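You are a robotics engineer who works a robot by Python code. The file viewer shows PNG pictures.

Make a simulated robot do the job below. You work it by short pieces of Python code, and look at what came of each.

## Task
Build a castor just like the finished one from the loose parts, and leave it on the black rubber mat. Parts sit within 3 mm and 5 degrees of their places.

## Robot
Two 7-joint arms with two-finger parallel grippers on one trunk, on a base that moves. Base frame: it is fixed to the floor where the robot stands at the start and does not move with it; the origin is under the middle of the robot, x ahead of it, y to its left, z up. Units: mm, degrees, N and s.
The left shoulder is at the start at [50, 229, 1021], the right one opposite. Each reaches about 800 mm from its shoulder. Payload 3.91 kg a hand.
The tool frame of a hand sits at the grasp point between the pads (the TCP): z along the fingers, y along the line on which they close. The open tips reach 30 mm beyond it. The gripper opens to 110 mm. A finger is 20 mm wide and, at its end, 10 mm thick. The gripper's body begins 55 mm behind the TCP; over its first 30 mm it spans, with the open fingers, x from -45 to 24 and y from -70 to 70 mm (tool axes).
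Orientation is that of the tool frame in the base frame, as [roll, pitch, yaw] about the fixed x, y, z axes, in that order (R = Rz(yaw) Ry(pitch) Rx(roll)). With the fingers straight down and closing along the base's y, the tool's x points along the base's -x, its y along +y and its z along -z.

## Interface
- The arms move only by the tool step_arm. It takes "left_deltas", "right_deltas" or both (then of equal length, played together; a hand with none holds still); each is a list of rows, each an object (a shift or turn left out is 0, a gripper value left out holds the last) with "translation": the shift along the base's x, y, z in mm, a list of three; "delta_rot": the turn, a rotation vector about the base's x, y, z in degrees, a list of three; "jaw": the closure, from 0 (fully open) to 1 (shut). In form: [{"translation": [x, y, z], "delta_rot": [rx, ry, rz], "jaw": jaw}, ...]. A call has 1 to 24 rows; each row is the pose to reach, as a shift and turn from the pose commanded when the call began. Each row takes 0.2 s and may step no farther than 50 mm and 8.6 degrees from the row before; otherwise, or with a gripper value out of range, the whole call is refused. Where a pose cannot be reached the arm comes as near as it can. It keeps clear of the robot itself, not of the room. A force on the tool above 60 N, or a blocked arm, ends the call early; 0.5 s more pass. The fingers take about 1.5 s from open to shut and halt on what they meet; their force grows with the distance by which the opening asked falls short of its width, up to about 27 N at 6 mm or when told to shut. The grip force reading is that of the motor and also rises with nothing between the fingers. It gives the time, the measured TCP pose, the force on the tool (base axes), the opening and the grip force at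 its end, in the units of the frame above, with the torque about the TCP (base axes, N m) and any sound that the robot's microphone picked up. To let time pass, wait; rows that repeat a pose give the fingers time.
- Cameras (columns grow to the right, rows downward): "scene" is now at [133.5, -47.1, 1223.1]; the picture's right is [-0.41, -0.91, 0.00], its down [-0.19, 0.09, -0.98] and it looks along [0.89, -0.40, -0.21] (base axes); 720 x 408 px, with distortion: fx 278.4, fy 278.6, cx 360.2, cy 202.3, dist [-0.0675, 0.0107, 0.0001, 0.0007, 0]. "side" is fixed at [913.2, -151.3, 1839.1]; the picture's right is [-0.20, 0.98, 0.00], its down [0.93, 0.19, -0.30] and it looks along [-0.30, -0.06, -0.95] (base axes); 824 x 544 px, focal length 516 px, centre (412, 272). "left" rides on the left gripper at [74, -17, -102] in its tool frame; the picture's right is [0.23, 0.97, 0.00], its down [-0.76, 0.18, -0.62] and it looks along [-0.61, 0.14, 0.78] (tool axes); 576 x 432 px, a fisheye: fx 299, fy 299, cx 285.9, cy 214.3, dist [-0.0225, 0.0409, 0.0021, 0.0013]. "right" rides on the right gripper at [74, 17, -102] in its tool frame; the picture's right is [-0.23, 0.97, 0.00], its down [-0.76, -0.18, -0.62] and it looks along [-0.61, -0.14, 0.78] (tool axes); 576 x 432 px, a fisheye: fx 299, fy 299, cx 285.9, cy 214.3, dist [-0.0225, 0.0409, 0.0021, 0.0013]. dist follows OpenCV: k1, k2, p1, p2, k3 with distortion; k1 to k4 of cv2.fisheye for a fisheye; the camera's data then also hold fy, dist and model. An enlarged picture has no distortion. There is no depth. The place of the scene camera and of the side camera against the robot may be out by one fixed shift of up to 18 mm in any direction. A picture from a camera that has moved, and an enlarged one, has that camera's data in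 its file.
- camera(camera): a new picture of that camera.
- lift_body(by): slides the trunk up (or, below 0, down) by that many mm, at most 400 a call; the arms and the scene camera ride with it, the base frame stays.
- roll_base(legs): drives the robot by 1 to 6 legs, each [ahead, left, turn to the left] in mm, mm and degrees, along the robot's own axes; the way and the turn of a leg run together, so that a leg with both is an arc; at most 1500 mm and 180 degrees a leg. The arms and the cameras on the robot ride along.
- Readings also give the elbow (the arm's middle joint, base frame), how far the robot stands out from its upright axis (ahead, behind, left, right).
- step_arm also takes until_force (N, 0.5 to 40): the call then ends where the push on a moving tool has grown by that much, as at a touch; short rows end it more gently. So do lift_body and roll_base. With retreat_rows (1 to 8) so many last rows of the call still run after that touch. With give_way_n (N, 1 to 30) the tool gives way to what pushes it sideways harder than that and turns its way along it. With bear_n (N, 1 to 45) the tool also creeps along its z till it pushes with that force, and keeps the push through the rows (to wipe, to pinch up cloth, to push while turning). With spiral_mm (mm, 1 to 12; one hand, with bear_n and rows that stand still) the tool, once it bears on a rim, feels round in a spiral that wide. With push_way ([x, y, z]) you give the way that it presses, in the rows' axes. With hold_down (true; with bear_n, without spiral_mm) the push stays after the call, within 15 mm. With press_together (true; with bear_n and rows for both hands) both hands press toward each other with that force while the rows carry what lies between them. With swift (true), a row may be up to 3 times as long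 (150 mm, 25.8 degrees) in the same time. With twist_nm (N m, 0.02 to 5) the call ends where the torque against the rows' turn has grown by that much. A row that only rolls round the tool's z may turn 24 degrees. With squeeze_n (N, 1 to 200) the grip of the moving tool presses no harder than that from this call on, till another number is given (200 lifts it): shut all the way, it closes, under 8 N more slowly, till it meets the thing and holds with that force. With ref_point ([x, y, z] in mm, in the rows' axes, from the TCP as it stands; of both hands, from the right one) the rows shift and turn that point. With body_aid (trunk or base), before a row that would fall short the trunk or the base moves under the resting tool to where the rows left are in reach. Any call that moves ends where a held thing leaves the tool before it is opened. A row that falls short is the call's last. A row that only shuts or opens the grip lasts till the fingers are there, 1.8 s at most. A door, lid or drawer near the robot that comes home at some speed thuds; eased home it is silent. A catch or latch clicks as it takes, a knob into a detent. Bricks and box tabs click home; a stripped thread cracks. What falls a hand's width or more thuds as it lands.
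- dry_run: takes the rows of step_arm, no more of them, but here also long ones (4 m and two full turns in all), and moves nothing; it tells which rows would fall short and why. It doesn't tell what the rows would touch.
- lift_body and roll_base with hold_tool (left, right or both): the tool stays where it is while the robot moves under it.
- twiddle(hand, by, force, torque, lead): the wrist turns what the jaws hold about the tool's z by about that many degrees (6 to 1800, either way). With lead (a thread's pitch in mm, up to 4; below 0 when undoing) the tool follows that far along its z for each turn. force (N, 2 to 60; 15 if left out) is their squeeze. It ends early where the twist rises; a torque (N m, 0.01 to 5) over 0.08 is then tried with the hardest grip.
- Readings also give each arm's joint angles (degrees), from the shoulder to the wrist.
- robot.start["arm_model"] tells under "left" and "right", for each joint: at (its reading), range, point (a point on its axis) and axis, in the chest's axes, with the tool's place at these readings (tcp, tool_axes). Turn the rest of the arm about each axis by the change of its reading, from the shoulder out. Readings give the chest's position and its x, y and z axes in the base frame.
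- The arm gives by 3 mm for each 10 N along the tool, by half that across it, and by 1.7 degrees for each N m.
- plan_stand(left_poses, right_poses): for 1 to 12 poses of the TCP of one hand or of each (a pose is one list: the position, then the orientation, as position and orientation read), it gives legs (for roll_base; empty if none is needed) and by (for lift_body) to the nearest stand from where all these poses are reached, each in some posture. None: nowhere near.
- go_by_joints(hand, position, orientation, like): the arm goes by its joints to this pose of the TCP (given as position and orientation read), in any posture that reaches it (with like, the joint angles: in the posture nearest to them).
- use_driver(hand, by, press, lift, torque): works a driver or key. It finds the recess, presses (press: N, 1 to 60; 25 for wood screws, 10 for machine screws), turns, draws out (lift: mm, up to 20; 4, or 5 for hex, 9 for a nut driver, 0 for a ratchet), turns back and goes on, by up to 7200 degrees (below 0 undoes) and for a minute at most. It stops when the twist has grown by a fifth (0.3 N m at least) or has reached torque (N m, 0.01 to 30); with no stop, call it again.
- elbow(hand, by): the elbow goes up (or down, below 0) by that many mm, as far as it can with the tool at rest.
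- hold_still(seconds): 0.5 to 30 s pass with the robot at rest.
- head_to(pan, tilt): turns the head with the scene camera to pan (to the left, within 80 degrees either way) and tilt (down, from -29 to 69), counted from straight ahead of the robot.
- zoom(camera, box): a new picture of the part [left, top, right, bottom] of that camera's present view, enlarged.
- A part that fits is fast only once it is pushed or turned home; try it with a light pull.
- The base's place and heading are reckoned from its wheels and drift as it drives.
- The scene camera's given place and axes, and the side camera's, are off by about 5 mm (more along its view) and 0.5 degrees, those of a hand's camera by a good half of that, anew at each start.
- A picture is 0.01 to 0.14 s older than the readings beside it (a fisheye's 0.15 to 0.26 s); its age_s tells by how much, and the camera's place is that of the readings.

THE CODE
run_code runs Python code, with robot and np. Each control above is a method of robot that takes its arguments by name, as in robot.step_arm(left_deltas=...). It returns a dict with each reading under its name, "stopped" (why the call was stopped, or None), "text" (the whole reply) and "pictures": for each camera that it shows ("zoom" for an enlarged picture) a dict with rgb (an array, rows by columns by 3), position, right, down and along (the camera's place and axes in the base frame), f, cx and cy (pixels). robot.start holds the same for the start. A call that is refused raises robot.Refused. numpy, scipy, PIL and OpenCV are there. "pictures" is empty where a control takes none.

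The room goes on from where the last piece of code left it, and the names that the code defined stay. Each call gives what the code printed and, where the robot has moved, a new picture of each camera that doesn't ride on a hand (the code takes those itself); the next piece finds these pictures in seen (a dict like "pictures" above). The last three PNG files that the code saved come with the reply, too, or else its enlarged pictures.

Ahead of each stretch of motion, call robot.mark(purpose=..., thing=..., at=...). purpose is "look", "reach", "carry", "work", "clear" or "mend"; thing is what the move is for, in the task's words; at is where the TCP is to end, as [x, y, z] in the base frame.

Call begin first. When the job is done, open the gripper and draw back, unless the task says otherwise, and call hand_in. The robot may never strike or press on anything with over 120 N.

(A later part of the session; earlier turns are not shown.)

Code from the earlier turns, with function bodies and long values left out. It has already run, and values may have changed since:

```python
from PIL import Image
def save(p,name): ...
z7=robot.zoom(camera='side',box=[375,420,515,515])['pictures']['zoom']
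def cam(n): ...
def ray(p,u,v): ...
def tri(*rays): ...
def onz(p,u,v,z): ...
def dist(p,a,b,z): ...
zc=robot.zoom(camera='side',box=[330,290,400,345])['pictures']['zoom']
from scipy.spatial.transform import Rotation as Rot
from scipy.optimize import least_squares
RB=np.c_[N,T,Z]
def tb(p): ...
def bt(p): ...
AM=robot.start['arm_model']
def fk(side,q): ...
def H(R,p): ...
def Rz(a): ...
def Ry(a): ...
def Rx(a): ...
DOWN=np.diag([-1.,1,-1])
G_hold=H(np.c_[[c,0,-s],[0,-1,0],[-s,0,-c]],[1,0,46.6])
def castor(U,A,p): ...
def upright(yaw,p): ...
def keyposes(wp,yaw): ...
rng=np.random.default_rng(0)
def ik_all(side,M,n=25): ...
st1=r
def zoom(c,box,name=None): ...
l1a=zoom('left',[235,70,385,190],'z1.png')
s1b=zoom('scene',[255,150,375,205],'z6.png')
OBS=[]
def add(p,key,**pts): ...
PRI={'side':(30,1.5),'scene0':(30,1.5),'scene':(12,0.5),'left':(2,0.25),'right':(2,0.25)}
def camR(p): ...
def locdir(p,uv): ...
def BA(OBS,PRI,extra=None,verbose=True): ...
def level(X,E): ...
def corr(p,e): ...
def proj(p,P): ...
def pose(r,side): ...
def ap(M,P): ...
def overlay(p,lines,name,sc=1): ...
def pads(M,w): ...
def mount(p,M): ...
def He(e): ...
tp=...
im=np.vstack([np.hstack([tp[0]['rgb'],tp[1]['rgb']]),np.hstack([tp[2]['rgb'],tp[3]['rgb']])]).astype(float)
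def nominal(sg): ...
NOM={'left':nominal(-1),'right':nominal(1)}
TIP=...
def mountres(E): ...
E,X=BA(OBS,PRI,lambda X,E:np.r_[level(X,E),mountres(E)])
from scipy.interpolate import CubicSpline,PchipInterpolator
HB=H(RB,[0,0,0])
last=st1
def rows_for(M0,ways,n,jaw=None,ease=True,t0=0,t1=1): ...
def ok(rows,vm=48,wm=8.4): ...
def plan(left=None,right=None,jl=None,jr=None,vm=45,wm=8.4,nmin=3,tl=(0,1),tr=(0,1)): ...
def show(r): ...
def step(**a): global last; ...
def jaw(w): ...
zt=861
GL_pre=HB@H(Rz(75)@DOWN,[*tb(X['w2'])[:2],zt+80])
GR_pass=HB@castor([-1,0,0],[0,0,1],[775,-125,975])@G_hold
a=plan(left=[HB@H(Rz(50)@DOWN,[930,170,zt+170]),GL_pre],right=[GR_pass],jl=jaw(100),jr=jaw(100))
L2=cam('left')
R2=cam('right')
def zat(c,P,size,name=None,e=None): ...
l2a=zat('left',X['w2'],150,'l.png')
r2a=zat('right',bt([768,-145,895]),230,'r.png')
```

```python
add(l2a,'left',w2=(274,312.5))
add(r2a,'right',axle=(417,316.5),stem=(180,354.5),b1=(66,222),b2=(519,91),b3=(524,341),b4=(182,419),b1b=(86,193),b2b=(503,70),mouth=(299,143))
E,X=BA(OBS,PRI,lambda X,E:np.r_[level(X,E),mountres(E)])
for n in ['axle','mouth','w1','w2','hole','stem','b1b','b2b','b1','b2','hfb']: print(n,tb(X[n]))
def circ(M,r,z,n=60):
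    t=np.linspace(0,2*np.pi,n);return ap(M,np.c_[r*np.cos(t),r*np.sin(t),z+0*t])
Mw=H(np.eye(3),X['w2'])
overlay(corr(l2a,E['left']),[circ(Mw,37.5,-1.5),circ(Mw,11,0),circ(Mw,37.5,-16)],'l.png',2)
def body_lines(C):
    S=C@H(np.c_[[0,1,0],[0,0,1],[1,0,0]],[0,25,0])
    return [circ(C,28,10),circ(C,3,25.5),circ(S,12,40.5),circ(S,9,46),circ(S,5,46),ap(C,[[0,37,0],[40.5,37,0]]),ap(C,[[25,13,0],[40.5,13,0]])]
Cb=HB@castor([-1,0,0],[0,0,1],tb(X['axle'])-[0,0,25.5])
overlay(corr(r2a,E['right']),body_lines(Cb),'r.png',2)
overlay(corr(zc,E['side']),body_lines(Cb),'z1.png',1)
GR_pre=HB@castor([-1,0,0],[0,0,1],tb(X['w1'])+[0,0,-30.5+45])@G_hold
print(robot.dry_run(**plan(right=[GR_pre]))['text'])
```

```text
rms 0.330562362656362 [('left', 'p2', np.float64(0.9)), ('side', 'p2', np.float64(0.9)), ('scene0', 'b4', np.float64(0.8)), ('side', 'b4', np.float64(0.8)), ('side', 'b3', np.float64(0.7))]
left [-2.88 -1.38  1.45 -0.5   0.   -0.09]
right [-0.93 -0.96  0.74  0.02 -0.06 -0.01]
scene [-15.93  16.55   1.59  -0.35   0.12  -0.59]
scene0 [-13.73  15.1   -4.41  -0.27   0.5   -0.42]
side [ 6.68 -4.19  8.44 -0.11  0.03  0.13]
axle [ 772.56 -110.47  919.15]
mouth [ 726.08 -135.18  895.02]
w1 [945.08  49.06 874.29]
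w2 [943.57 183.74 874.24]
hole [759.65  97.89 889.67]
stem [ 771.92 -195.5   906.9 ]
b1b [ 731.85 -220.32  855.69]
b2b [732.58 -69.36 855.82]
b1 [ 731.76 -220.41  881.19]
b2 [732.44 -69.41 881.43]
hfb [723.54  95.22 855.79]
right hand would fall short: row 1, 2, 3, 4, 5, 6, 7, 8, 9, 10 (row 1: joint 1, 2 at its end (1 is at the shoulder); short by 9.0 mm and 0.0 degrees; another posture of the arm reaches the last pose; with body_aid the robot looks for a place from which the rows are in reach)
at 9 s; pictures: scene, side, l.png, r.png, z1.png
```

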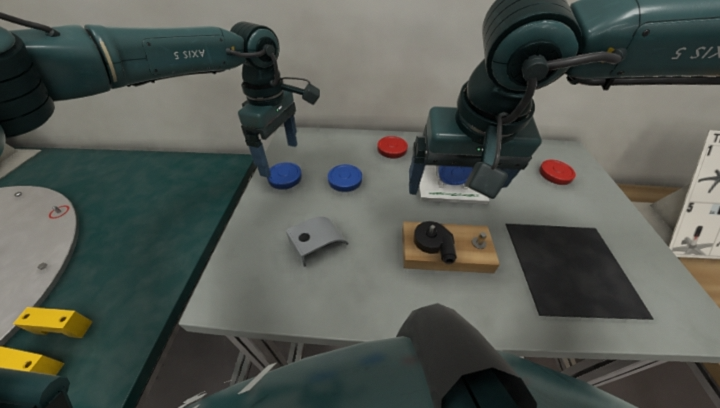

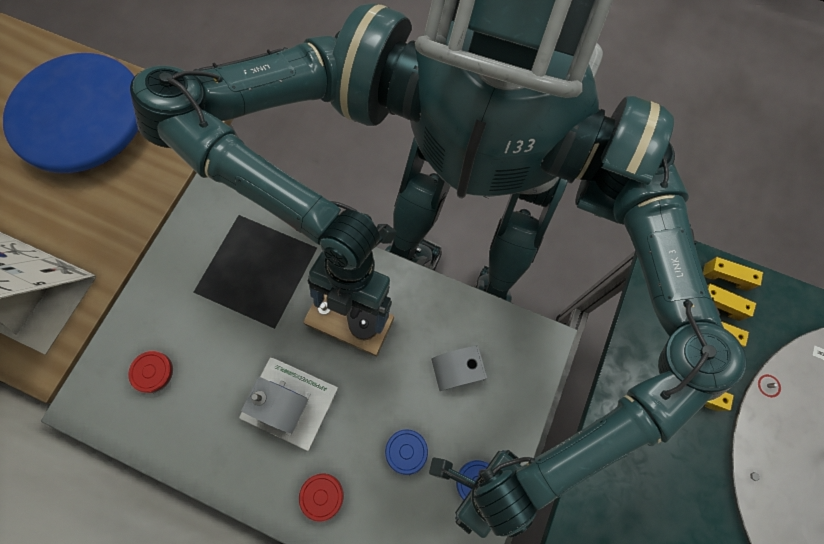

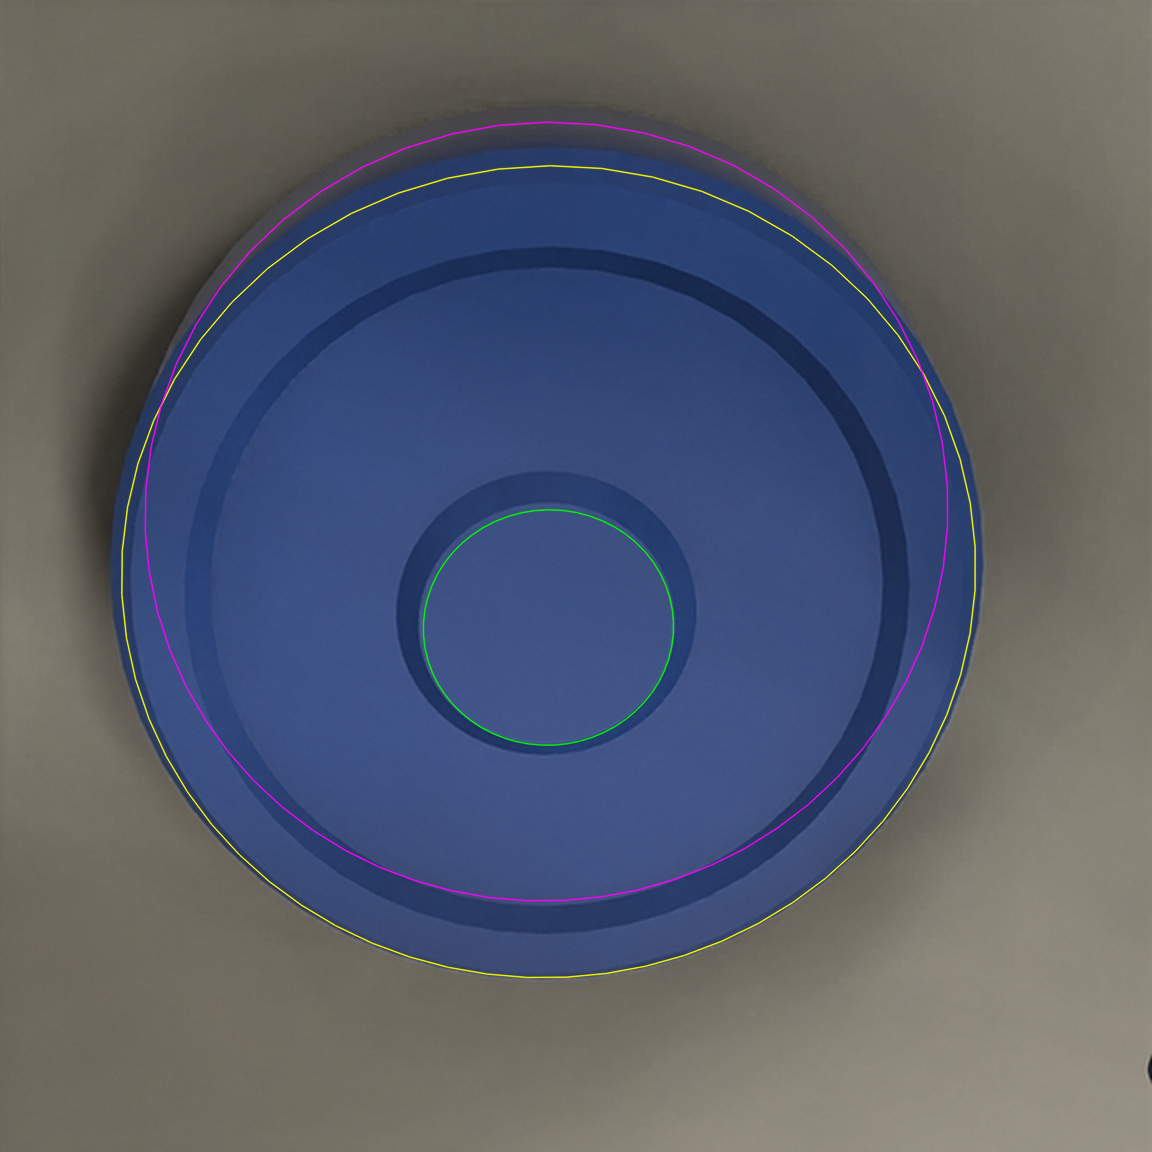

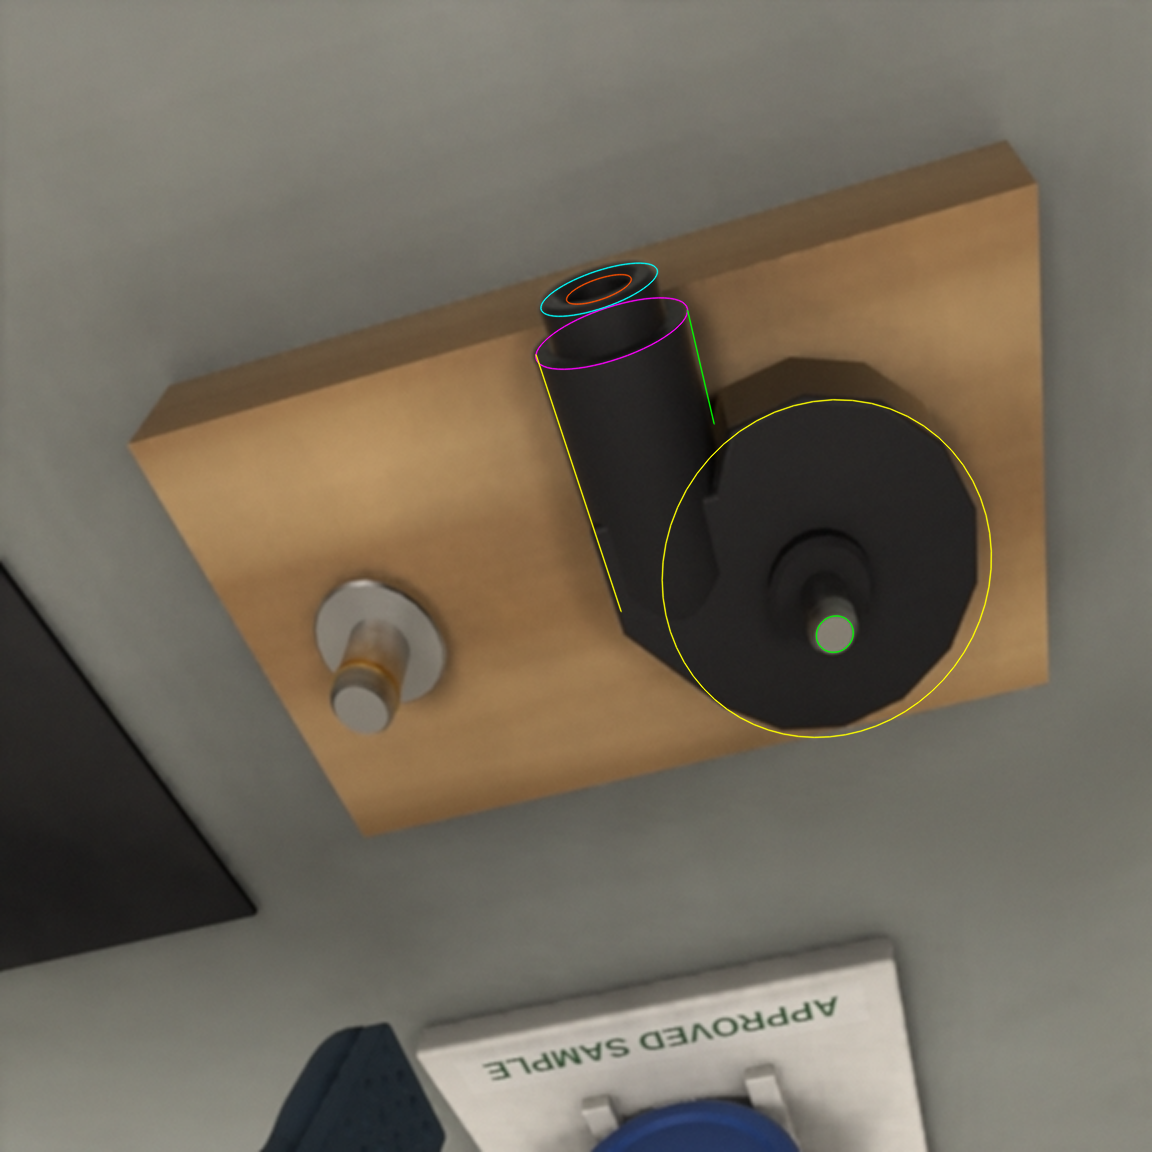

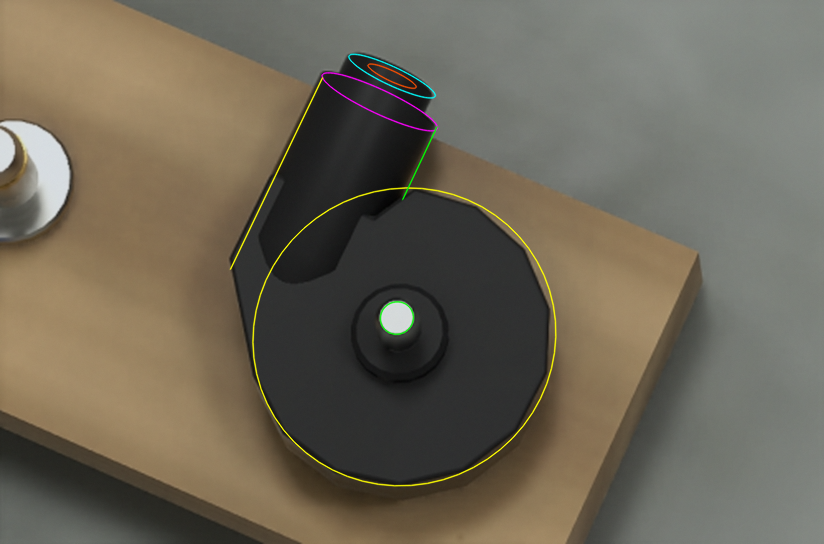

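```python
from scipy.ndimage import map_coordinates,gaussian_filter
def edge_pts(p,L,rad=10,sign=0,chan=None,sig=1.0,thr=0.8):
    im=np.asarray(p['rgb'],float);g=im.mean(2) if chan is None else im@np.array(chan,float)
    g=gaussian_filter(g,sig);uv=proj(p,L);tg=np.gradient(uv,axis=0);nr=np.c_[tg[:,1],-tg[:,0]];nr/=np.linalg.norm(nr,axis=1)[:,None]
    if np.mean(np.sum(nr*(uv-uv.mean(0)),1))<0: nr=-nr
    ts=np.arange(-rad,rad+.01,.25);out=[]
    for a,b in zip(uv,nr):
        P=a+ts[:,None]*b;v=np.gradient(map_coordinates(g,[P[:,1],P[:,0]],order=1))*4
        v=gaussian_filter(v,2);v=np.abs(v) if sign==0 else sign*v
        i=v.argmax()
        if v[i]>thr and 0<i<len(ts)-1: out.append(P[i])
    return np.array(out)
def fit_on_plane(p,uv,M,z):
    Mi=np.linalg.inv(M);P=[]
    for u in uv:
        o,d=ray(p,*u);o=ap(Mi,o);d=Mi[:3,:3]@d;P.append((o+d*(z-o[2])/d[2])[:2])
    P=np.array(P);r=least_squares(lambda x:np.linalg.norm(P-x[:2],axis=1)-x[2],[*P.mean(0),20],loss='cauchy',f_scale=.15)
    return r.x,np.median(np.abs(r.fun)),len(P)
def rings(p,M,rad):
    for nm,r,z,sg,ch in [('hub',11.2,0,-1,(0,0,1)),('rim in',31.3,0,1,(0,0,1)),('outer',37.6,-1.5,-1,(-1,0,1))]:
        print('  ',nm,fit_on_plane(p,edge_pts(p,circ(M,r,z,90),rad,sg,ch,thr=.3),M,z))
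print('side');rings(corr(z7,E['side']),Mw,5)
print('left far');rings(corr(l1a,E['left']),Mw,4)
print('scene');rings(corr(s1b,E['scene']),Mw,4)
print('left near');rings(corr(l2a,E['left']),Mw,12)
```

```text
side
   hub (array([-0.08,  0.12, 11.09]), np.float64(0.02488559216911046), 90)
   rim in (array([-0.07,  0.12, 31.09]), np.float64(0.02585973437580158), 90)
   outer (array([-0.1 , -0.01, 37.68]), np.float64(0.028666763276753215), 90)
left far
   hub (array([ 0.48,  0.08, 11.07]), np.float64(0.0553004762060727), 90)
   rim in (array([ 0.54,  0.11, 31.22]), np.float64(0.05061119978914874), 90)
   outer (array([ 0.2 , -0.05, 37.74]), np.float64(0.05271083826347578), 90)
scene
   hub (array([-0.24,  0.01, 10.97]), np.float64(0.13010578162591102), 85)
   rim in (array([-0.11,  0.01, 31.11]), np.float64(0.0668933111406087), 82)
   outer (array([-0.77, -0.1 , 37.64]), np.float64(0.09071397763535671), 90)
left near
   hub (array([ 0.07, -0.37, 11.25]), np.float64(0.014015998708790889), 90)
   rim in (array([ 0.08, -0.37, 31.64]), np.float64(0.018987573215790476), 90)
   outer (array([ 0.01, -0.62, 38.19]), np.float64(0.020512041052541008), 90)
at 9 s; pictures: none, as the robot has not moved
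```

```python
def wheel_fit(p,M,rads=(14,6,4),verbose=True):
    M=M.copy()
    for rad in rads:
        x,e,n=fit_on_plane(p,edge_pts(p,circ(M,31.0,0,120),rad,1,(0,0,1),thr=.25),M,0)
        c=ap(M,[x[0],x[1],0]);o=np.array(p['position']);M[:3,3]=o+(c-o)*31.0/x[2]
    if verbose: print('   fit',x,round(e,3),n)
    return M
def scale(X,E): return np.array([np.linalg.norm(X['b1']-X['b2'])-150,np.linalg.norm(X['b3']-X['b4'])-150,(X['w2'][2]-877.7)/3])/0.03
E,X=BA(OBS,PRI,lambda X,E:np.r_[level(X,E),mountres(E),scale(X,E)])
for n in ['axle','mouth','w1','w2','hole','stem','b1b','b2b','b1','b2','hfb']: print(n,tb(X[n]))
W2=wheel_fit(corr(l2a,E['left']),H(np.eye(3),X['w2']));print(tb(W2[:3,3]))
zt=860
GL=HB@H(Rz(75)@DOWN,[*tb(W2[:3,3])[:2],W2[2,3]+15.0])
assert abs(W2[2,3]-877.7)<1.2
robot.mark(purpose='reach',thing='blue wheel',at=[float(v) for v in GL[:3,3]])
a=plan(left=[GL],vm=15);r=step(**a)
l3=zat('left',W2[:3,3],230)
W2b=wheel_fit(corr(l3,E['left']),W2);print(tb(W2b[:3,3]))
def toolpose(p,side): return H(camR(p),p['position'])@np.linalg.inv(NOM[side])
print('in tool',(np.linalg.inv(toolpose(l3,'left'))@W2b)[:3,3])
if not r['stopped'] and abs(r['left_force'][2])<3:
    r=step(left_deltas=[{'jaw':1}])
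    l4=zat('left',W2[:3,3],230,'l.png')
    W2c=wheel_fit(corr(l4,E['left']),W2b);WinL=np.linalg.inv(toolpose(l4,'left'))@W2c;print('in tool',WinL[:3,3])
```

```text
rms 0.40289224912861804 [('right', 'b1', np.float64(1.2)), ('scene0', 'b4', np.float64(1.2)), ('left', 'w2', np.float64(1.1)), ('side', 'b3', np.float64(1.0)), ('right', 'b4', np.float64(1.0))]
left [-2.6  -1.41  1.3  -0.51 -0.08 -0.06]
right [-1.28 -0.77  1.01  0.04  0.09  0.08]
scene [-14.72  17.2    2.01  -0.12   0.01  -0.46]
scene0 [-13.21  16.52  -2.18  -0.09   0.48  -0.21]
side [ 3.1  -5.83 11.03 -0.2   0.24  0.11]
axle [ 772.35 -110.22  920.7 ]
mouth [ 726.04 -134.72  896.61]
w1 [944.03  48.56 877.49]
w2 [942.82 182.58 877.66]
hole [759.64  97.33 892.11]
stem [ 771.7  -194.82  908.3 ]
b1b [ 731.99 -219.41  857.16]
b2b [732.53 -69.16 857.89]
b1 [ 731.67 -219.3   882.82]
b2 [732.42 -69.3  883.25]
hfb [724.5   94.88 857.36]
   fit [-0. -0. 31.] 0.003 120
[943.68 181.78 877.74]
stopped: None clock 10.8
left tb [945.15 179.61 892.4 ] ori [-179.9, -0.1, -117.3] F(tb) [-0.24  0.15 -0.1 ] M [-0.05  0.02 -0.02] w 100.0 g 0.1 q [96.3, 30.8, -111.3, 69.0, -78.1, 75.1, -68.9] el [ 697.62  341.01 1156.1 ]
right tb [ 774.43 -124.63 1022.4 ] ori [-179.8, 14.9, 168.2] F(tb) [-0.63  0.07  0.  ] M [-0.04 -0.02  0.01] w 100.1 g 0.0 q [-65.1, 146.7, 77.6, 118.7, -86.0, 79.9, -96.8] el [ 660.86 -413.05 1243.7 ]
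  > left joints allow a turn about the tool's z of: [100.0, -250.0]
   fit [ 0. -0. 31.] 0.002 111
[942.75 180.92 875.32]
in tool [-0.15  2.22 18.58]
stopped: None clock 12.1
left tb [945.27 179.53 892.4 ] ori [-179.9, -0.1, -117.3] F(tb) [-0.23 -0.36 -0.2 ] M [-0.02  0.01 -0.02] w 73.1 g 27.0 q [96.3, 30.8, -111.3, 68.9, -78.1, 75.1, -68.9] el [ 697.62  341.01 1156.1 ]
right tb [ 774.45 -124.73 1022.3 ] ori [-179.8, 14.9, 168.2] F(tb) [0.27 0.16 0.  ] M [-0.   -0.03 -0.01] w 100.1 g 0.1 q [-65.2, 146.7, 77.6, 118.7, -86.0, 79.9, -96.8] el [ 660.86 -413.05 1243.7 ]
  > left_mean force: [0.08, 0.0, -0.19]
  > right_mean force: [0.04, 0.19, 0.17]
  > left joints allow a turn about the tool's z of: [100.0, -250.0]
   fit [ 0. -0. 31.] 0.002 103
in tool [ 0.21 -0.12 15.86]
at 12 s; pictures: scene, side, l.png
```

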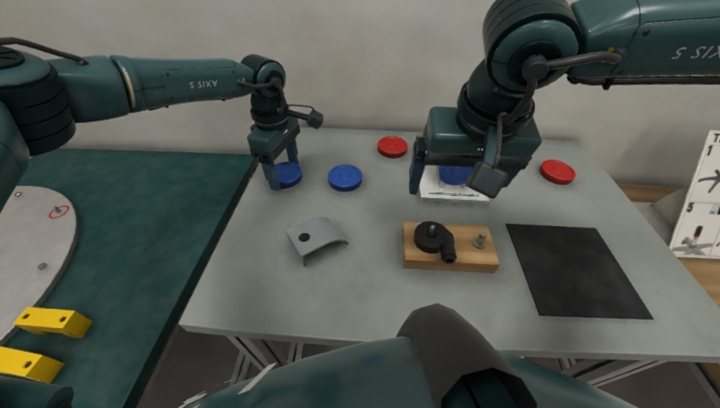

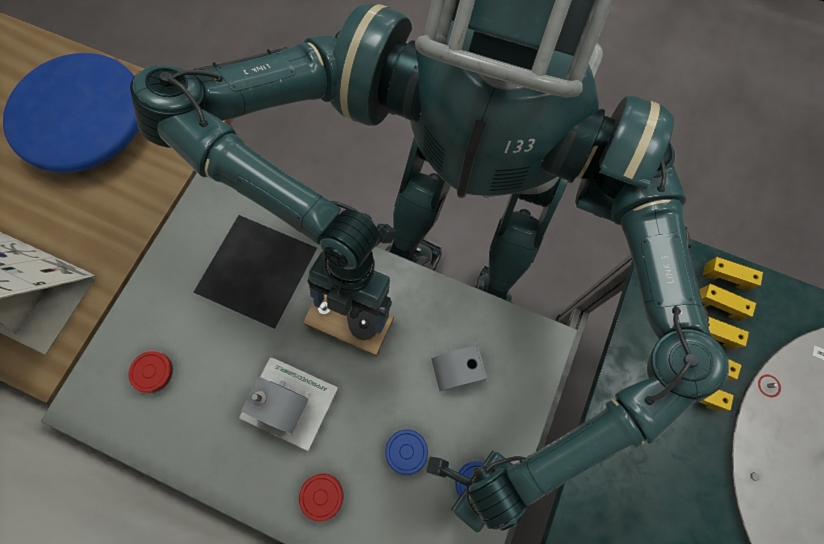

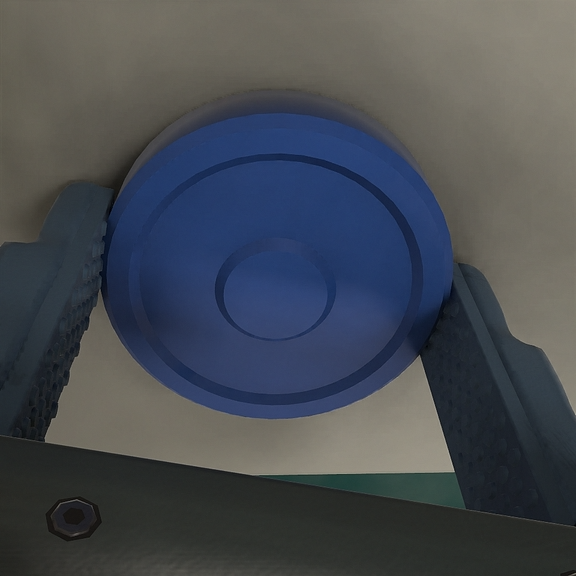

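```python
from scipy.optimize import minimize
def gradfield(p,sig):
    im=np.log(np.asarray(p['rgb'],float)+12)
    return np.stack([gaussian_filter(im[...,c],sig,order=(0,1)) for c in range(3)]),np.stack([gaussian_filter(im[...,c],sig,order=(1,0)) for c in range(3)])
def score(p,G,lines,cap=0.03):
    s=0
    for L in lines:
        uv=proj(p,L);tg=np.gradient(uv,axis=0);nr=np.c_[tg[:,1],-tg[:,0]];nr/=np.linalg.norm(nr,axis=1)[:,None]+1e-9
        v=np.sqrt(sum((map_coordinates(G[0][c],[uv[:,1],uv[:,0]],order=1)*nr[:,0]+map_coordinates(G[1][c],[uv[:,1],uv[:,0]],order=1)*nr[:,1])**2 for c in range(3)))
        s+=np.sum(v/(v+cap))
    return s
p=corr(l2a,E['left']);G=gradfield(p,1.2)
RINGS=[]
for r0,z0 in [(11,0),(13,-1.8),(29.3,-1.8),(31,0),(35.6,0),(37.5,-1.8)]:
    o=minimize(lambda x:-score(p,G,[circ(W2,x[0],x[1],120)]),[r0,z0],method='Nelder-Mead',options={'initial_simplex':[[r0,z0],[r0+.2,z0],[r0,z0+.4]]})
    print(o.x,o.fun);RINGS.append(tuple(o.x))
def wheel_lines(M): return [circ(M,r,z,int(30+2*r)) for r,z in RINGS]
def fit_model(ps,M0,linef,dof=(0,1,2),sigs=(4,2,1.2),starts=6,spread=1.5,verbose=True):
    dof=list(dof)
    def mk(x):
        e=np.zeros(6);e[dof]=x;return M0@He(e)
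    Gs=[[gradfield(p,s) for p in ps] for s in sigs];best=[]
    for k in range(starts):
        x=rng.normal(0,spread,len(dof))*(k>0)
        for sg,G in list(zip(sigs,Gs))[(k%2):]:
            o=minimize(lambda x:-sum(score(p,g,linef(mk(x)),0.04/sg) for p,g in zip(ps,G)),x,method='Nelder-Mead',options={'initial_simplex':np.vstack([x,x+np.eye(len(dof))*sg*.3]),'xatol':.02,'fatol':.05});x=o.x
        best.append((o.fun,x))
    best.sort(key=lambda a:a[0])
    if verbose: print('   ',[(round(f,1),x) for f,x in best[:3]])
    return mk(best[0][1])
for q in (l2a,l3,l4):
    Wq=fit_model([corr(q,E['left'])],W2,wheel_lines);print(tb(Wq[:3,3]),'tool',(np.linalg.inv(toolpose(q,'left'))@Wq)[:3,3],tb(toolpose(q,'left')[:3,3]))
WinL=np.linalg.inv(toolpose(l4,'left'))@Wq
overlay(corr(l4,E['left']),wheel_lines(Wq),'l.png',2)
def chest(r): return H(np.array(r['chest axes']).T,r['chest position'])
def ik_near(side,M,q0,w=0.05):
    M=np.linalg.inv(chest(last))@M;lim=np.array(AM[side]['range']);q0=np.clip(q0,lim[:,0]+.1,lim[:,1]-.1)
    def f(q):
        p,R,_=fk(side,q);return np.r_[p-M[:3,3],300*Rot.from_matrix(R@M[:3,:3].T).as_rotvec(),w*(q-q0)]
    r=least_squares(f,q0,bounds=(lim[:,0],lim[:,1]));return r.x,np.linalg.norm(r.fun[:6])
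GR_pre=HB@castor([-1,0,0],[0,0,1],tb(X['w1'])+[0,0,-30.5+70])@G_hold
qn,e=ik_near('right',GR_pre,[95,-5,-100,45,-85,70,-130]);print(qn,e)
q0=np.array(last['right_joint angles'])
for u in np.linspace(0,1,9): print(tb(ap(chest(last),fk('right',q0+(qn-q0)*u)[0])))
```

```text
[11.03  0.02] -102.72890805816853
[13.01 -1.81] -102.24417468065172
[29.01 -1.79] -98.40618832233184
[31.  0.] -99.09930754004532
[35.54 -0.02] -78.00150030263572
[37.56 -2.06] -102.56833658926186
    [(np.float64(-388.6), array([0.  , 0.  , 0.02])), (np.float64(-388.6), array([0.  , 0.  , 0.02])), (np.float64(-388.6), array([ 0.  ,  0.01, -0.  ]))]
[943.68 181.78 877.76] tool [ 0.63 -0.69 63.87] [943.37 182.8  941.62]
    [(np.float64(-368.7), array([-1.08, -0.66, -2.39])), (np.float64(-368.7), array([-1.08, -0.66, -2.4 ])), (np.float64(-368.7), array([-1.08, -0.66, -2.4 ]))]
[942.76 180.9  875.35] tool [-0.13  2.21 18.55] [944.78 180.24 893.91]
    [(np.float64(-370.1), array([ 0.89, -2.14,  0.26])), (np.float64(-370.1), array([ 0.9 , -2.13,  0.25])), (np.float64(-370.1), array([ 0.89, -2.14,  0.26]))]
[945.   179.87 878.  ] tool [ 0.2  -0.13 15.89] [944.88 180.15 893.89]
[  98.49   -9.47 -103.43   50.51  -87.02   76.25 -120.29] 0.014971477149054951
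[ 774.76 -125.55 1021.99]
[ 841.5  -323.4  1071.01]
[ 817.5  -493.36 1065.18]
[ 786.85 -559.95  974.71]
[ 813.09 -495.99  865.25]
[ 875.05 -336.9   816.28]
[ 915.59 -156.98  837.63]
[925.94 -22.38 889.28]
[943.04  48.56 963.59]
at 12 s; pictures: l.png
```

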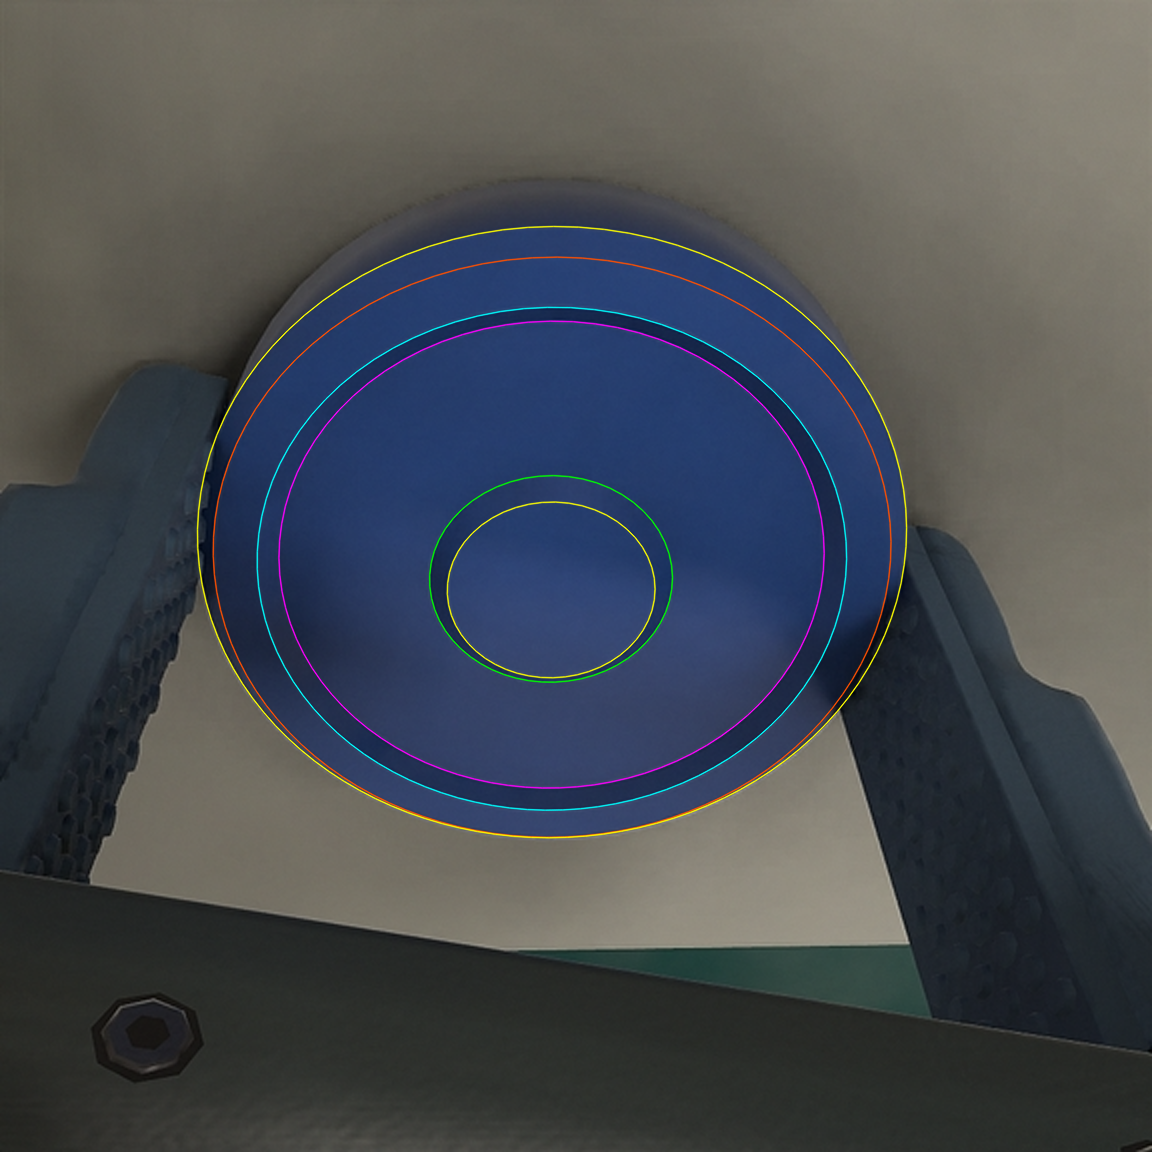

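```python
CH=chest(last)
def tpath(qa,qb,n=11):
    out=[]
    for u in np.linspace(0,1,n):
        p,R,pts=fk('right',qa+(qb-qa)*u);out.append((tb(ap(CH,p)),RB.T@CH[:3,:3]@R,tb(ap(CH,pts[3]))))
    return out
Rg=RB.T@GR_pre[:3,:3];pg=tb(GR_pre[:3,3])
def cost(q):
    P=tpath(q0,q,9);p=np.array([a[0] for a in P])
    L=np.linalg.norm(np.diff(p,axis=0),axis=1).sum()+np.linalg.norm(p[-1]-pg)
    d=(p[-1]-p[0]);dev=[np.linalg.norm(x-p[0]-d*np.clip((x-p[0])@d/(d@d),0,1)) for x in p]
    ang=np.array([np.degrees(Rot.from_matrix(a[1]@Rg.T).magnitude()) for a in P])
    return L+10*max(0,max(dev)-150)+20*max(0,1015-p[:,2].min())+20*max(0,1060-p[-1,2])+3*ang.max()+2*ang[-1]+5*max(0,640-p[:,0].min())
lim=np.array(AM['right']['range']);b=[(l+12,h-12) for l,h in lim];b[0]=(55,150);b[1]=(0,75)
for s0 in ([90,70,-90,115,-70,85,-130],[120,60,-110,115,-70,85,-120]):
    o=minimize(cost,s0,bounds=b,method='Powell',options={'maxfev':900})
    print(o.fun,o.x)
    for a_ in tpath(q0,o.x,9): print(a_[0],a_[1][:,2],a_[2])
```

```text
1166.8351665555288 [ 111.15   74.96  -74.89  120.09  -80.64   89.25 -149.03]
[ 774.76 -125.55 1021.99] [ 0.26 -0.   -0.97] [ 661.03 -416.62 1241.71]
[ 806.61 -244.82 1078.23] [ 0.38 -0.23 -0.9 ] [ 586.16 -457.74 1300.99]
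[ 795.21 -353.3  1130.68] [ 0.4  -0.34 -0.85] [ 501.23 -494.6  1317.16]
[ 761.36 -432.08 1152.61] [ 0.4  -0.33 -0.86] [ 429.11 -525.54 1292.77]
[ 735.06 -470.21 1143.91] [ 0.42 -0.22 -0.88] [ 387.91 -549.07 1242.07]
[ 732.54 -466.72 1125.03] [ 0.46 -0.05 -0.89] [ 385.14 -564.1  1186.68]
[ 748.64 -430.36 1117.67] [ 0.49  0.1  -0.87] [ 415.33 -570.03 1148.56]
[ 766.86 -377.1  1129.56] [ 0.49  0.2  -0.85] [ 461.97 -566.88 1142.84]
[ 775.05 -326.04 1154.71] [ 0.49  0.19 -0.85] [ 503.24 -555.22 1173.01]
1164.6957324502066 [ 128.79   65.47 -106.69  132.    -74.48   99.75 -123.42]
[ 774.76 -125.55 1021.99] [ 0.26 -0.   -0.97] [ 661.03 -416.62 1241.71]
[ 795.53 -266.27 1069.78] [ 0.33 -0.28 -0.9 ] [ 577.32 -463.13 1303.24]
[ 764.92 -382.27 1105.54] [ 0.28 -0.38 -0.88] [ 484.84 -503.98 1311.73]
[ 718.34 -446.63 1100.24] [ 0.22 -0.31 -0.92] [ 414.11 -536.56 1273.48]
[ 692.4  -452.55 1068.01] [ 0.2  -0.13 -0.97] [ 386.33 -558.73 1211.48]
[ 692.45 -413.65 1040.64] [ 0.18  0.06 -0.98] [ 404.82 -569.3  1156.63]
[ 699.99 -357.33 1034.03] [ 0.13  0.14 -0.98] [ 453.79 -568.15 1135.26]
[ 700.16 -313.7  1042.89] [ 0.09  0.06 -0.99] [ 505.26 -556.25 1158.66]
[ 693.24 -304.21 1060.42] [ 0.09 -0.16 -0.98] [ 530.44 -535.25 1219.43]
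at 12 s; pictures: none, as the robot has not moved
```

```python
import time
q_end=o.x.copy()
RL_air=np.c_[[0,0,1],[-1,0,0],[0,-1,0]].astype(float)
Mc=pose(last,'left');up=Mc.copy();up[2,3]+=50
GL_wait=HB@H(RL_air,[775,265,1030])
a=plan(left=[up,GL_wait]);d=robot.dry_run(**a)['text'];print(len(a['left_deltas']),d)
if d.startswith('every'):
    robot.mark(purpose='carry',thing='blue wheel',at=[float(v) for v in GL_wait[:3,3]])
    r=step(**a)
    p,R,_=fk('right',q_end);M=chest(last)@H(R,p)
    robot.mark(purpose='reach',thing='blue wheel',at=[float(v) for v in X['w1']+[0,0,16]])
    try:
        last=robot.go_by_joints(hand='right',position=[float(v) for v in M[:3,3]],orientation=[float(v) for v in Rot.from_matrix(M[:3,:3]).as_euler('xyz',degrees=True)],like=[float(v) for v in q_end]);show(last)
        print(robot.dry_run(**plan(right=[GR_pre]))['text'])
    except robot.Refused as ex: print('refused',ex)
```

```text
23 every row is in reach
stopped: None clock 17.2
left tb [ 774.01  265.65 1030.4 ] ori [128.1, -89.7, -49.8] F(tb) [ 0.82  0.48 -0.4 ] M [ 0.01  0.04 -0.02] w 73.1 g 27.1 q [73.4, 81.5, -89.4, 93.2, 0.0, 77.2, -105.6] el [ 487.7   501.06 1114.7 ]
right tb [ 774.45 -124.73 1022.3 ] ori [-179.8, 14.9, 168.2] F(tb) [ 0.05 -0.71 -0.1 ] M [-0.02  0.01  0.01] w 100.1 g 0.1 q [-65.2, 146.7, 77.6, 118.7, -85.9, 79.9, -96.8] el [ 659.87 -415.1  1240.2 ]
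  > left joints allow a turn about the tool's z of: [70.0, -280.0]
stopped: None clock 23.8
left tb [ 775.67  267.44 1030.9 ] ori [137.6, -89.5, -59.4] F(tb) [-0.5  -1.03 -0.5 ] M [ 0.   -0.02 -0.01] w 73.1 g 26.5 q [74.2, 81.6, -90.0, 93.3, 0.0, 77.2, -105.5] el [ 487.7   501.06 1114.7 ]
right tb [ 693.44 -303.08 1061.  ] ori [-170.2, 4.1, 174.7] F(tb) [0.1  1.45 0.8 ] M [-0.01 -0.    0.01] w 100.1 g 0.0 q [123.0, 66.0, -99.9, 131.9, -75.4, 102.4, -122.6] el [ 536.67 -534.99 1207.2 ]
every row is in reach
at 24 s; pictures: scene, side
```

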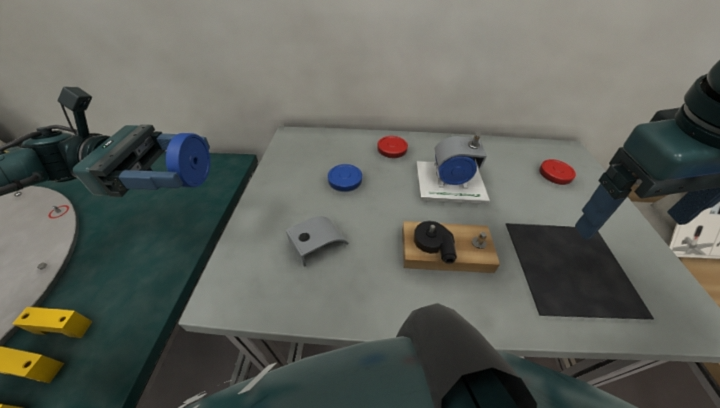

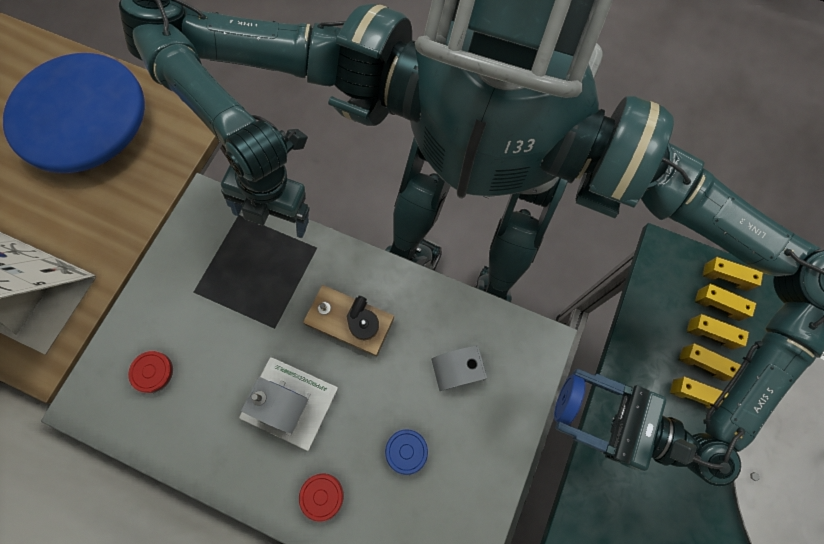

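```python
G_w=H(G_hold[:3,:3],[0.8,0,15.6])   # tool in the wheel's outer-face frame
def wheelframe(p_tb): return HB@castor([-1,0,0],[0,0,1],p_tb)
GR_pre=wheelframe(tb(X['w1'])+[0,0,35])@G_w
via=HB@H(RB.T@GR_pre[:3,:3],[860,-50,1015])
a=plan(right=[via,GR_pre]);d=robot.dry_run(**a)['text'];print(len(a['right_deltas']),d)
if d.startswith('every'):
    r=step(**a);time.sleep(.6)
    r3=zat('right',X['w1'],190,'r.png')
    W1=fit_model([corr(r3,E['right'])],wheelframe(tb(X['w1'])),wheel_lines);print(tb(W1[:3,3]),'tool',tb(toolpose(r3,'right')[:3,3]))
    overlay(corr(r3,E['right']),wheel_lines(W1),'r.png',1)
    s3=zoom('scene',[140,125,235,195],'z1.png')
```

```text
16 every row is in reach
stopped: None clock 27.5
left tb [ 775.48  266.89 1030.9 ] ori [139.0, -89.6, -60.8] F(tb) [-0.5  -0.52  0.6 ] M [ 0.01 -0.01 -0.02] w 73.1 g 26.8 q [74.3, 81.7, -89.9, 93.4, 0.0, 77.1, -105.3] el [ 486.45  497.83 1116.5 ]
right tb [944.64  48.39 928.2 ] ori [180.0, 14.8, 168.3] F(tb) [-0.45 -0.3  -0.3 ] M [ 0.03 -0.01  0.01] w 100.1 g 0.0 q [94.9, -9.5, -104.6, 50.2, -89.1, 73.5, -120.2] el [ 717.42 -193.11 1151.2 ]
  > right joints allow a turn about the tool's z of: [290.0, -50.0]
    [(np.float64(-330.9), array([-1.05,  0.38, -0.07])), (np.float64(-330.9), array([-1.05,  0.38, -0.08])), (np.float64(-330.9), array([-1.05,  0.38, -0.07]))]
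[945.08  48.18 877.42] tool [943.39  47.83 928.69]
at 27 s; pictures: scene, side, r.png, z1.png
```

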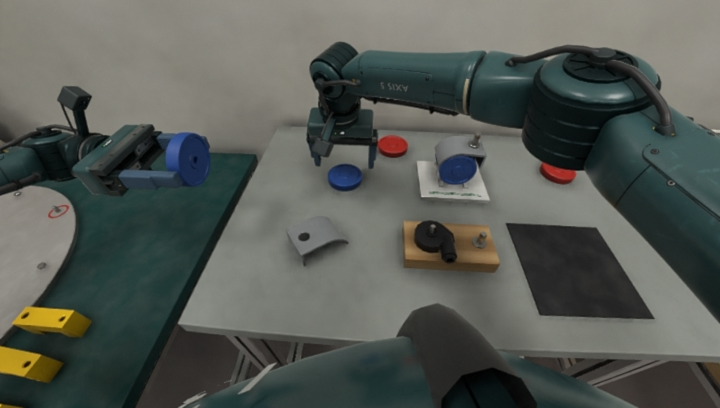

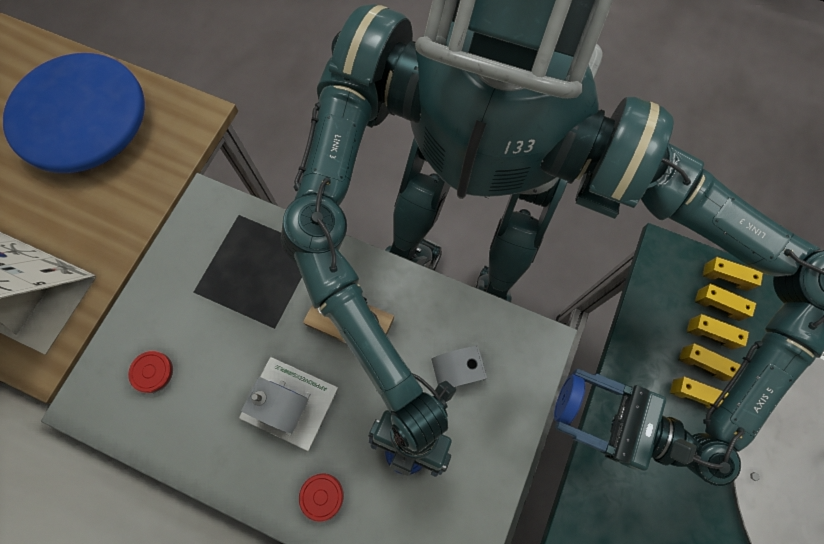

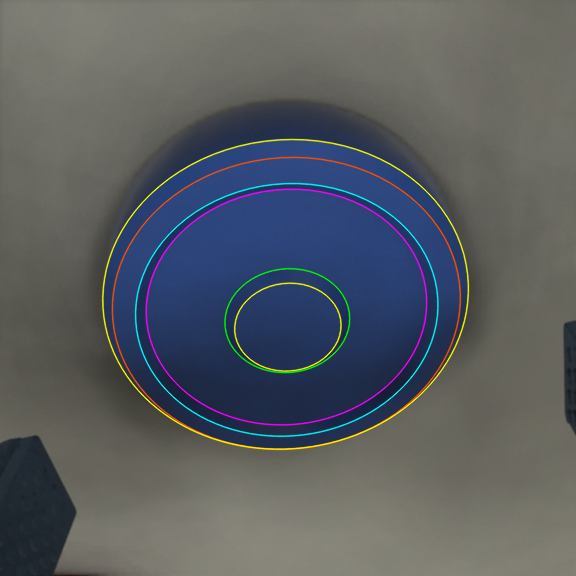

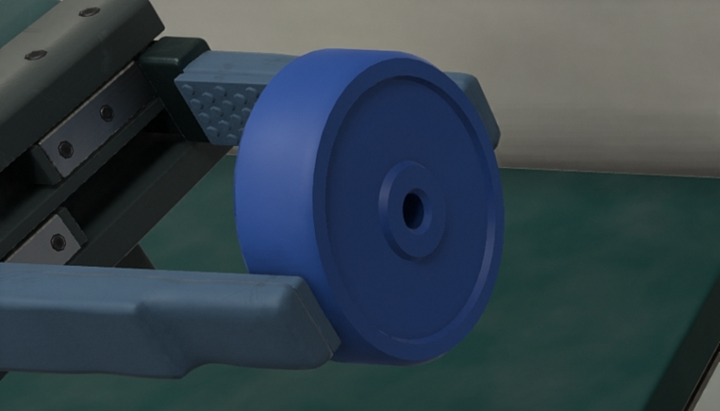

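```python
def lin(dp,n,drot=(0,0,0),j=None):
    rows=[]
    for i in range(1,n+1):
        u=i/n;u=u-0.7*np.sin(2*np.pi*u)/(2*np.pi)
        row={'translation':[float(v*u) for v in dp],'delta_rot':[float(v*u) for v in drot]}
        if j is not None: row['jaw']=float(j)
        rows.append(row)
    return rows
dp=(W1@G_w)[:3,3]-toolpose(r3,'right')[:3,3];print(tb(dp))
r=step(right_deltas=lin(dp,5))
if not r['stopped'] and abs(r['right_force'][2])<3:
    r=step(right_deltas=[{'jaw':1}]);time.sleep(.5)
    r4=zat('right',X['w1'],230)
    W1c=fit_model([corr(r4,E['right'])],W1,wheel_lines,dof=(0,1,2,3,4));print(tb(W1c[:3,3]),'tool',tb(toolpose(r4,'right')[:3,3]))
    WinR=np.linalg.inv(toolpose(r4,'right'))@W1c;print(np.linalg.inv(WinR))
    overlay(corr(r4,E['right']),wheel_lines(W1c),'r.png',1)
```

```text
[  0.89   0.35 -35.67]
stopped: None clock 28.8
left tb [ 775.46  266.98 1030.9 ] ori [139.0, -89.6, -60.8] F(tb) [-0.1  -0.02 -0.3 ] M [ 0.01 -0.01  0.02] w 73.1 g 27.2 q [74.3, 81.7, -89.9, 93.4, 0.0, 77.1, -105.3] el [ 486.45  497.83 1116.5 ]
right tb [945.4   47.22 891.9 ] ori [180.0, 14.9, 168.2] F(tb) [-0.6  -0.54  0.9 ] M [ 0.03  0.02 -0.02] w 100.1 g 0.1 q [91.4, -10.1, -106.5, 49.1, -91.0, 70.4, -119.7] el [ 717.63 -188.87 1132.  ]
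  > right joints allow a turn about the tool's z of: [290.0, -50.0]
stopped: None clock 30.0
left tb [ 775.46  266.98 1030.9 ] ori [138.6, -89.6, -60.4] F(tb) [ 0.08  0.12 -0.4 ] M [-0.01 -0.02 -0.01] w 73.1 g 26.5 q [74.3, 81.7, -89.9, 93.4, 0.0, 77.1, -105.3] el [ 486.45  497.83 1116.5 ]
right tb [945.49  46.83 891.9 ] ori [-179.9, 14.9, 168.4] F(tb) [-0.12  0.08  0.1 ] M [-0.01  0.01  0.03] w 73.9 g 26.8 q [91.4, -10.1, -106.5, 49.1, -91.0, 70.4, -119.7] el [ 717.63 -188.87 1132.  ]
  > left_mean force: [0.26, 0.12, -0.28]
  > right_mean force: [0.04, 0.03, 0.27]
  > right joints allow a turn about the tool's z of: [290.0, -50.0]
    [(np.float64(-319.7), array([ 2.33,  1.91,  1.81, -0.18,  0.05])), (np.float64(-319.7), array([ 2.34,  1.9 ,  1.82, -0.19,  0.04])), (np.float64(-319.7), array([ 2.34,  1.9 ,  1.81, -0.19,  0.05]))]
[942.75  46.28 879.23] tool [942.43  46.57 893.55]
[[ 0.97  0.01 -0.26  0.3 ]
 [ 0.01 -1.    0.   -0.34]
 [-0.26 -0.   -0.97 14.32]
 [ 0.    0.    0.    1.  ]]
at 30 s; pictures: scene, side, r.png
```

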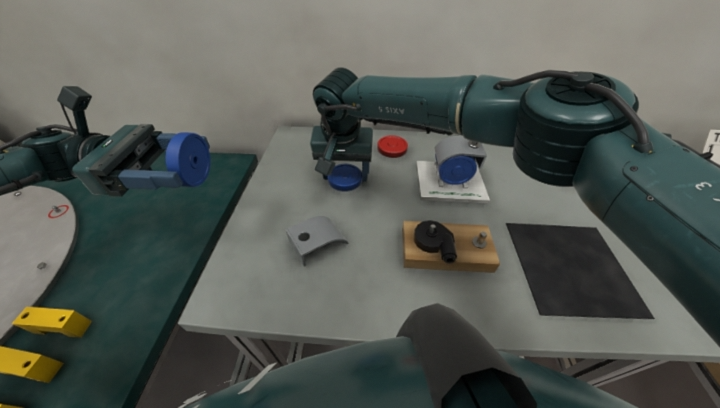

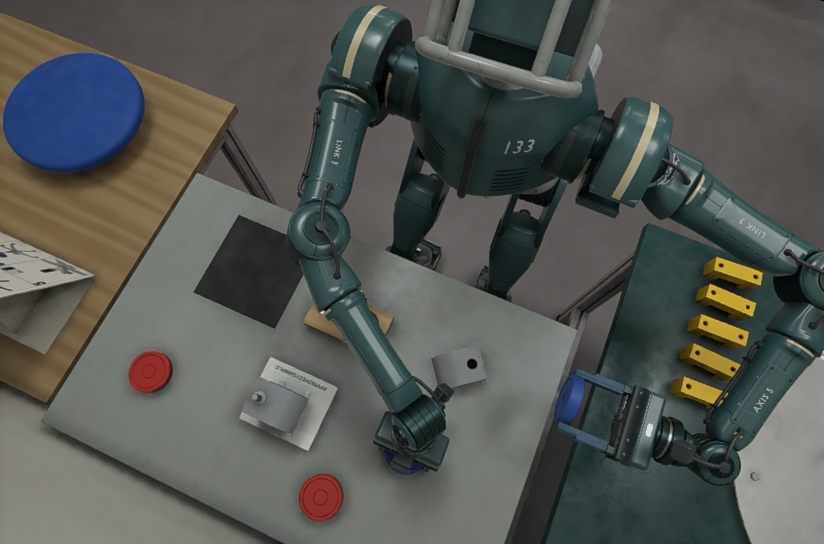

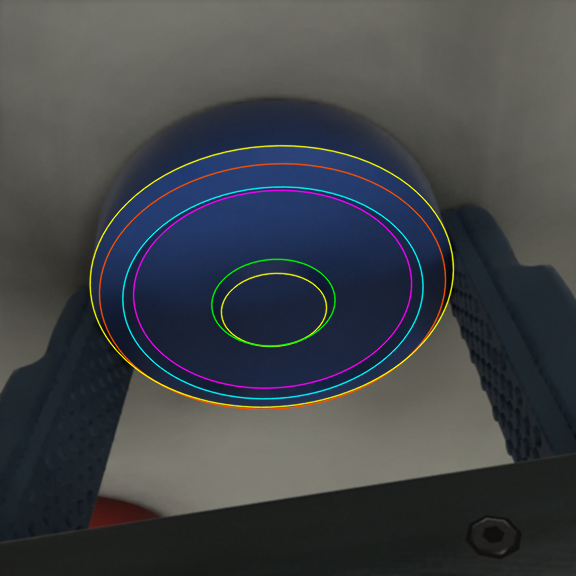

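```python
GinW=np.linalg.inv(WinR)
Mh=wheelframe([772.2,-110.2,950])@GinW
Mc=pose(last,'right');up=Mc.copy();up[:3,3]+=bt([-8,-8,50])
ov=Mh.copy();ov[:3,3]+=bt([25,25,18])
a=plan(right=[up,ov,Mh],vm=38);d=robot.dry_run(**a)['text'];print(len(a['right_deltas']),d)
if d.startswith('every'):
    robot.mark(purpose='carry',thing='blue wheel onto the axle',at=[float(v) for v in Mh[:3,3]-[0,0,22]])
    r=step(**a);time.sleep(.6)
    r5=zat('right',bt([765,-135,915]),330,'r.png')
    save(cam('right'),'z2.png')
    s5=zat('scene',bt([770,-130,915]),75,'z1.png')
```

```text
15 every row is in reach
stopped: None clock 33.4
left tb [ 775.48  266.89 1030.9 ] ori [139.3, -89.5, -60.9] F(tb) [ 0.35  0.28 -0.6 ] M [ 0.01  0.01 -0.01] w 73.1 g 26.9 q [74.2, 81.6, -90.0, 93.4, 0.0, 77.1, -105.5] el [ 488.18  503.11 1116.6 ]
right tb [ 771.41 -109.12  965.  ] ori [180.0, 14.9, 168.4] F(tb) [ 0.11  0.43 -0.2 ] M [-0.03 -0.01  0.  ] w 73.9 g 26.2 q [108.6, 29.7, -106.3, 119.8, -94.5, 75.5, -90.9] el [ 682.06 -399.81 1215.8 ]
  > right joints allow a turn about the tool's z of: [260.0, -80.0]
at 33 s; pictures: scene, side, r.png, z2.png, z1.png
```

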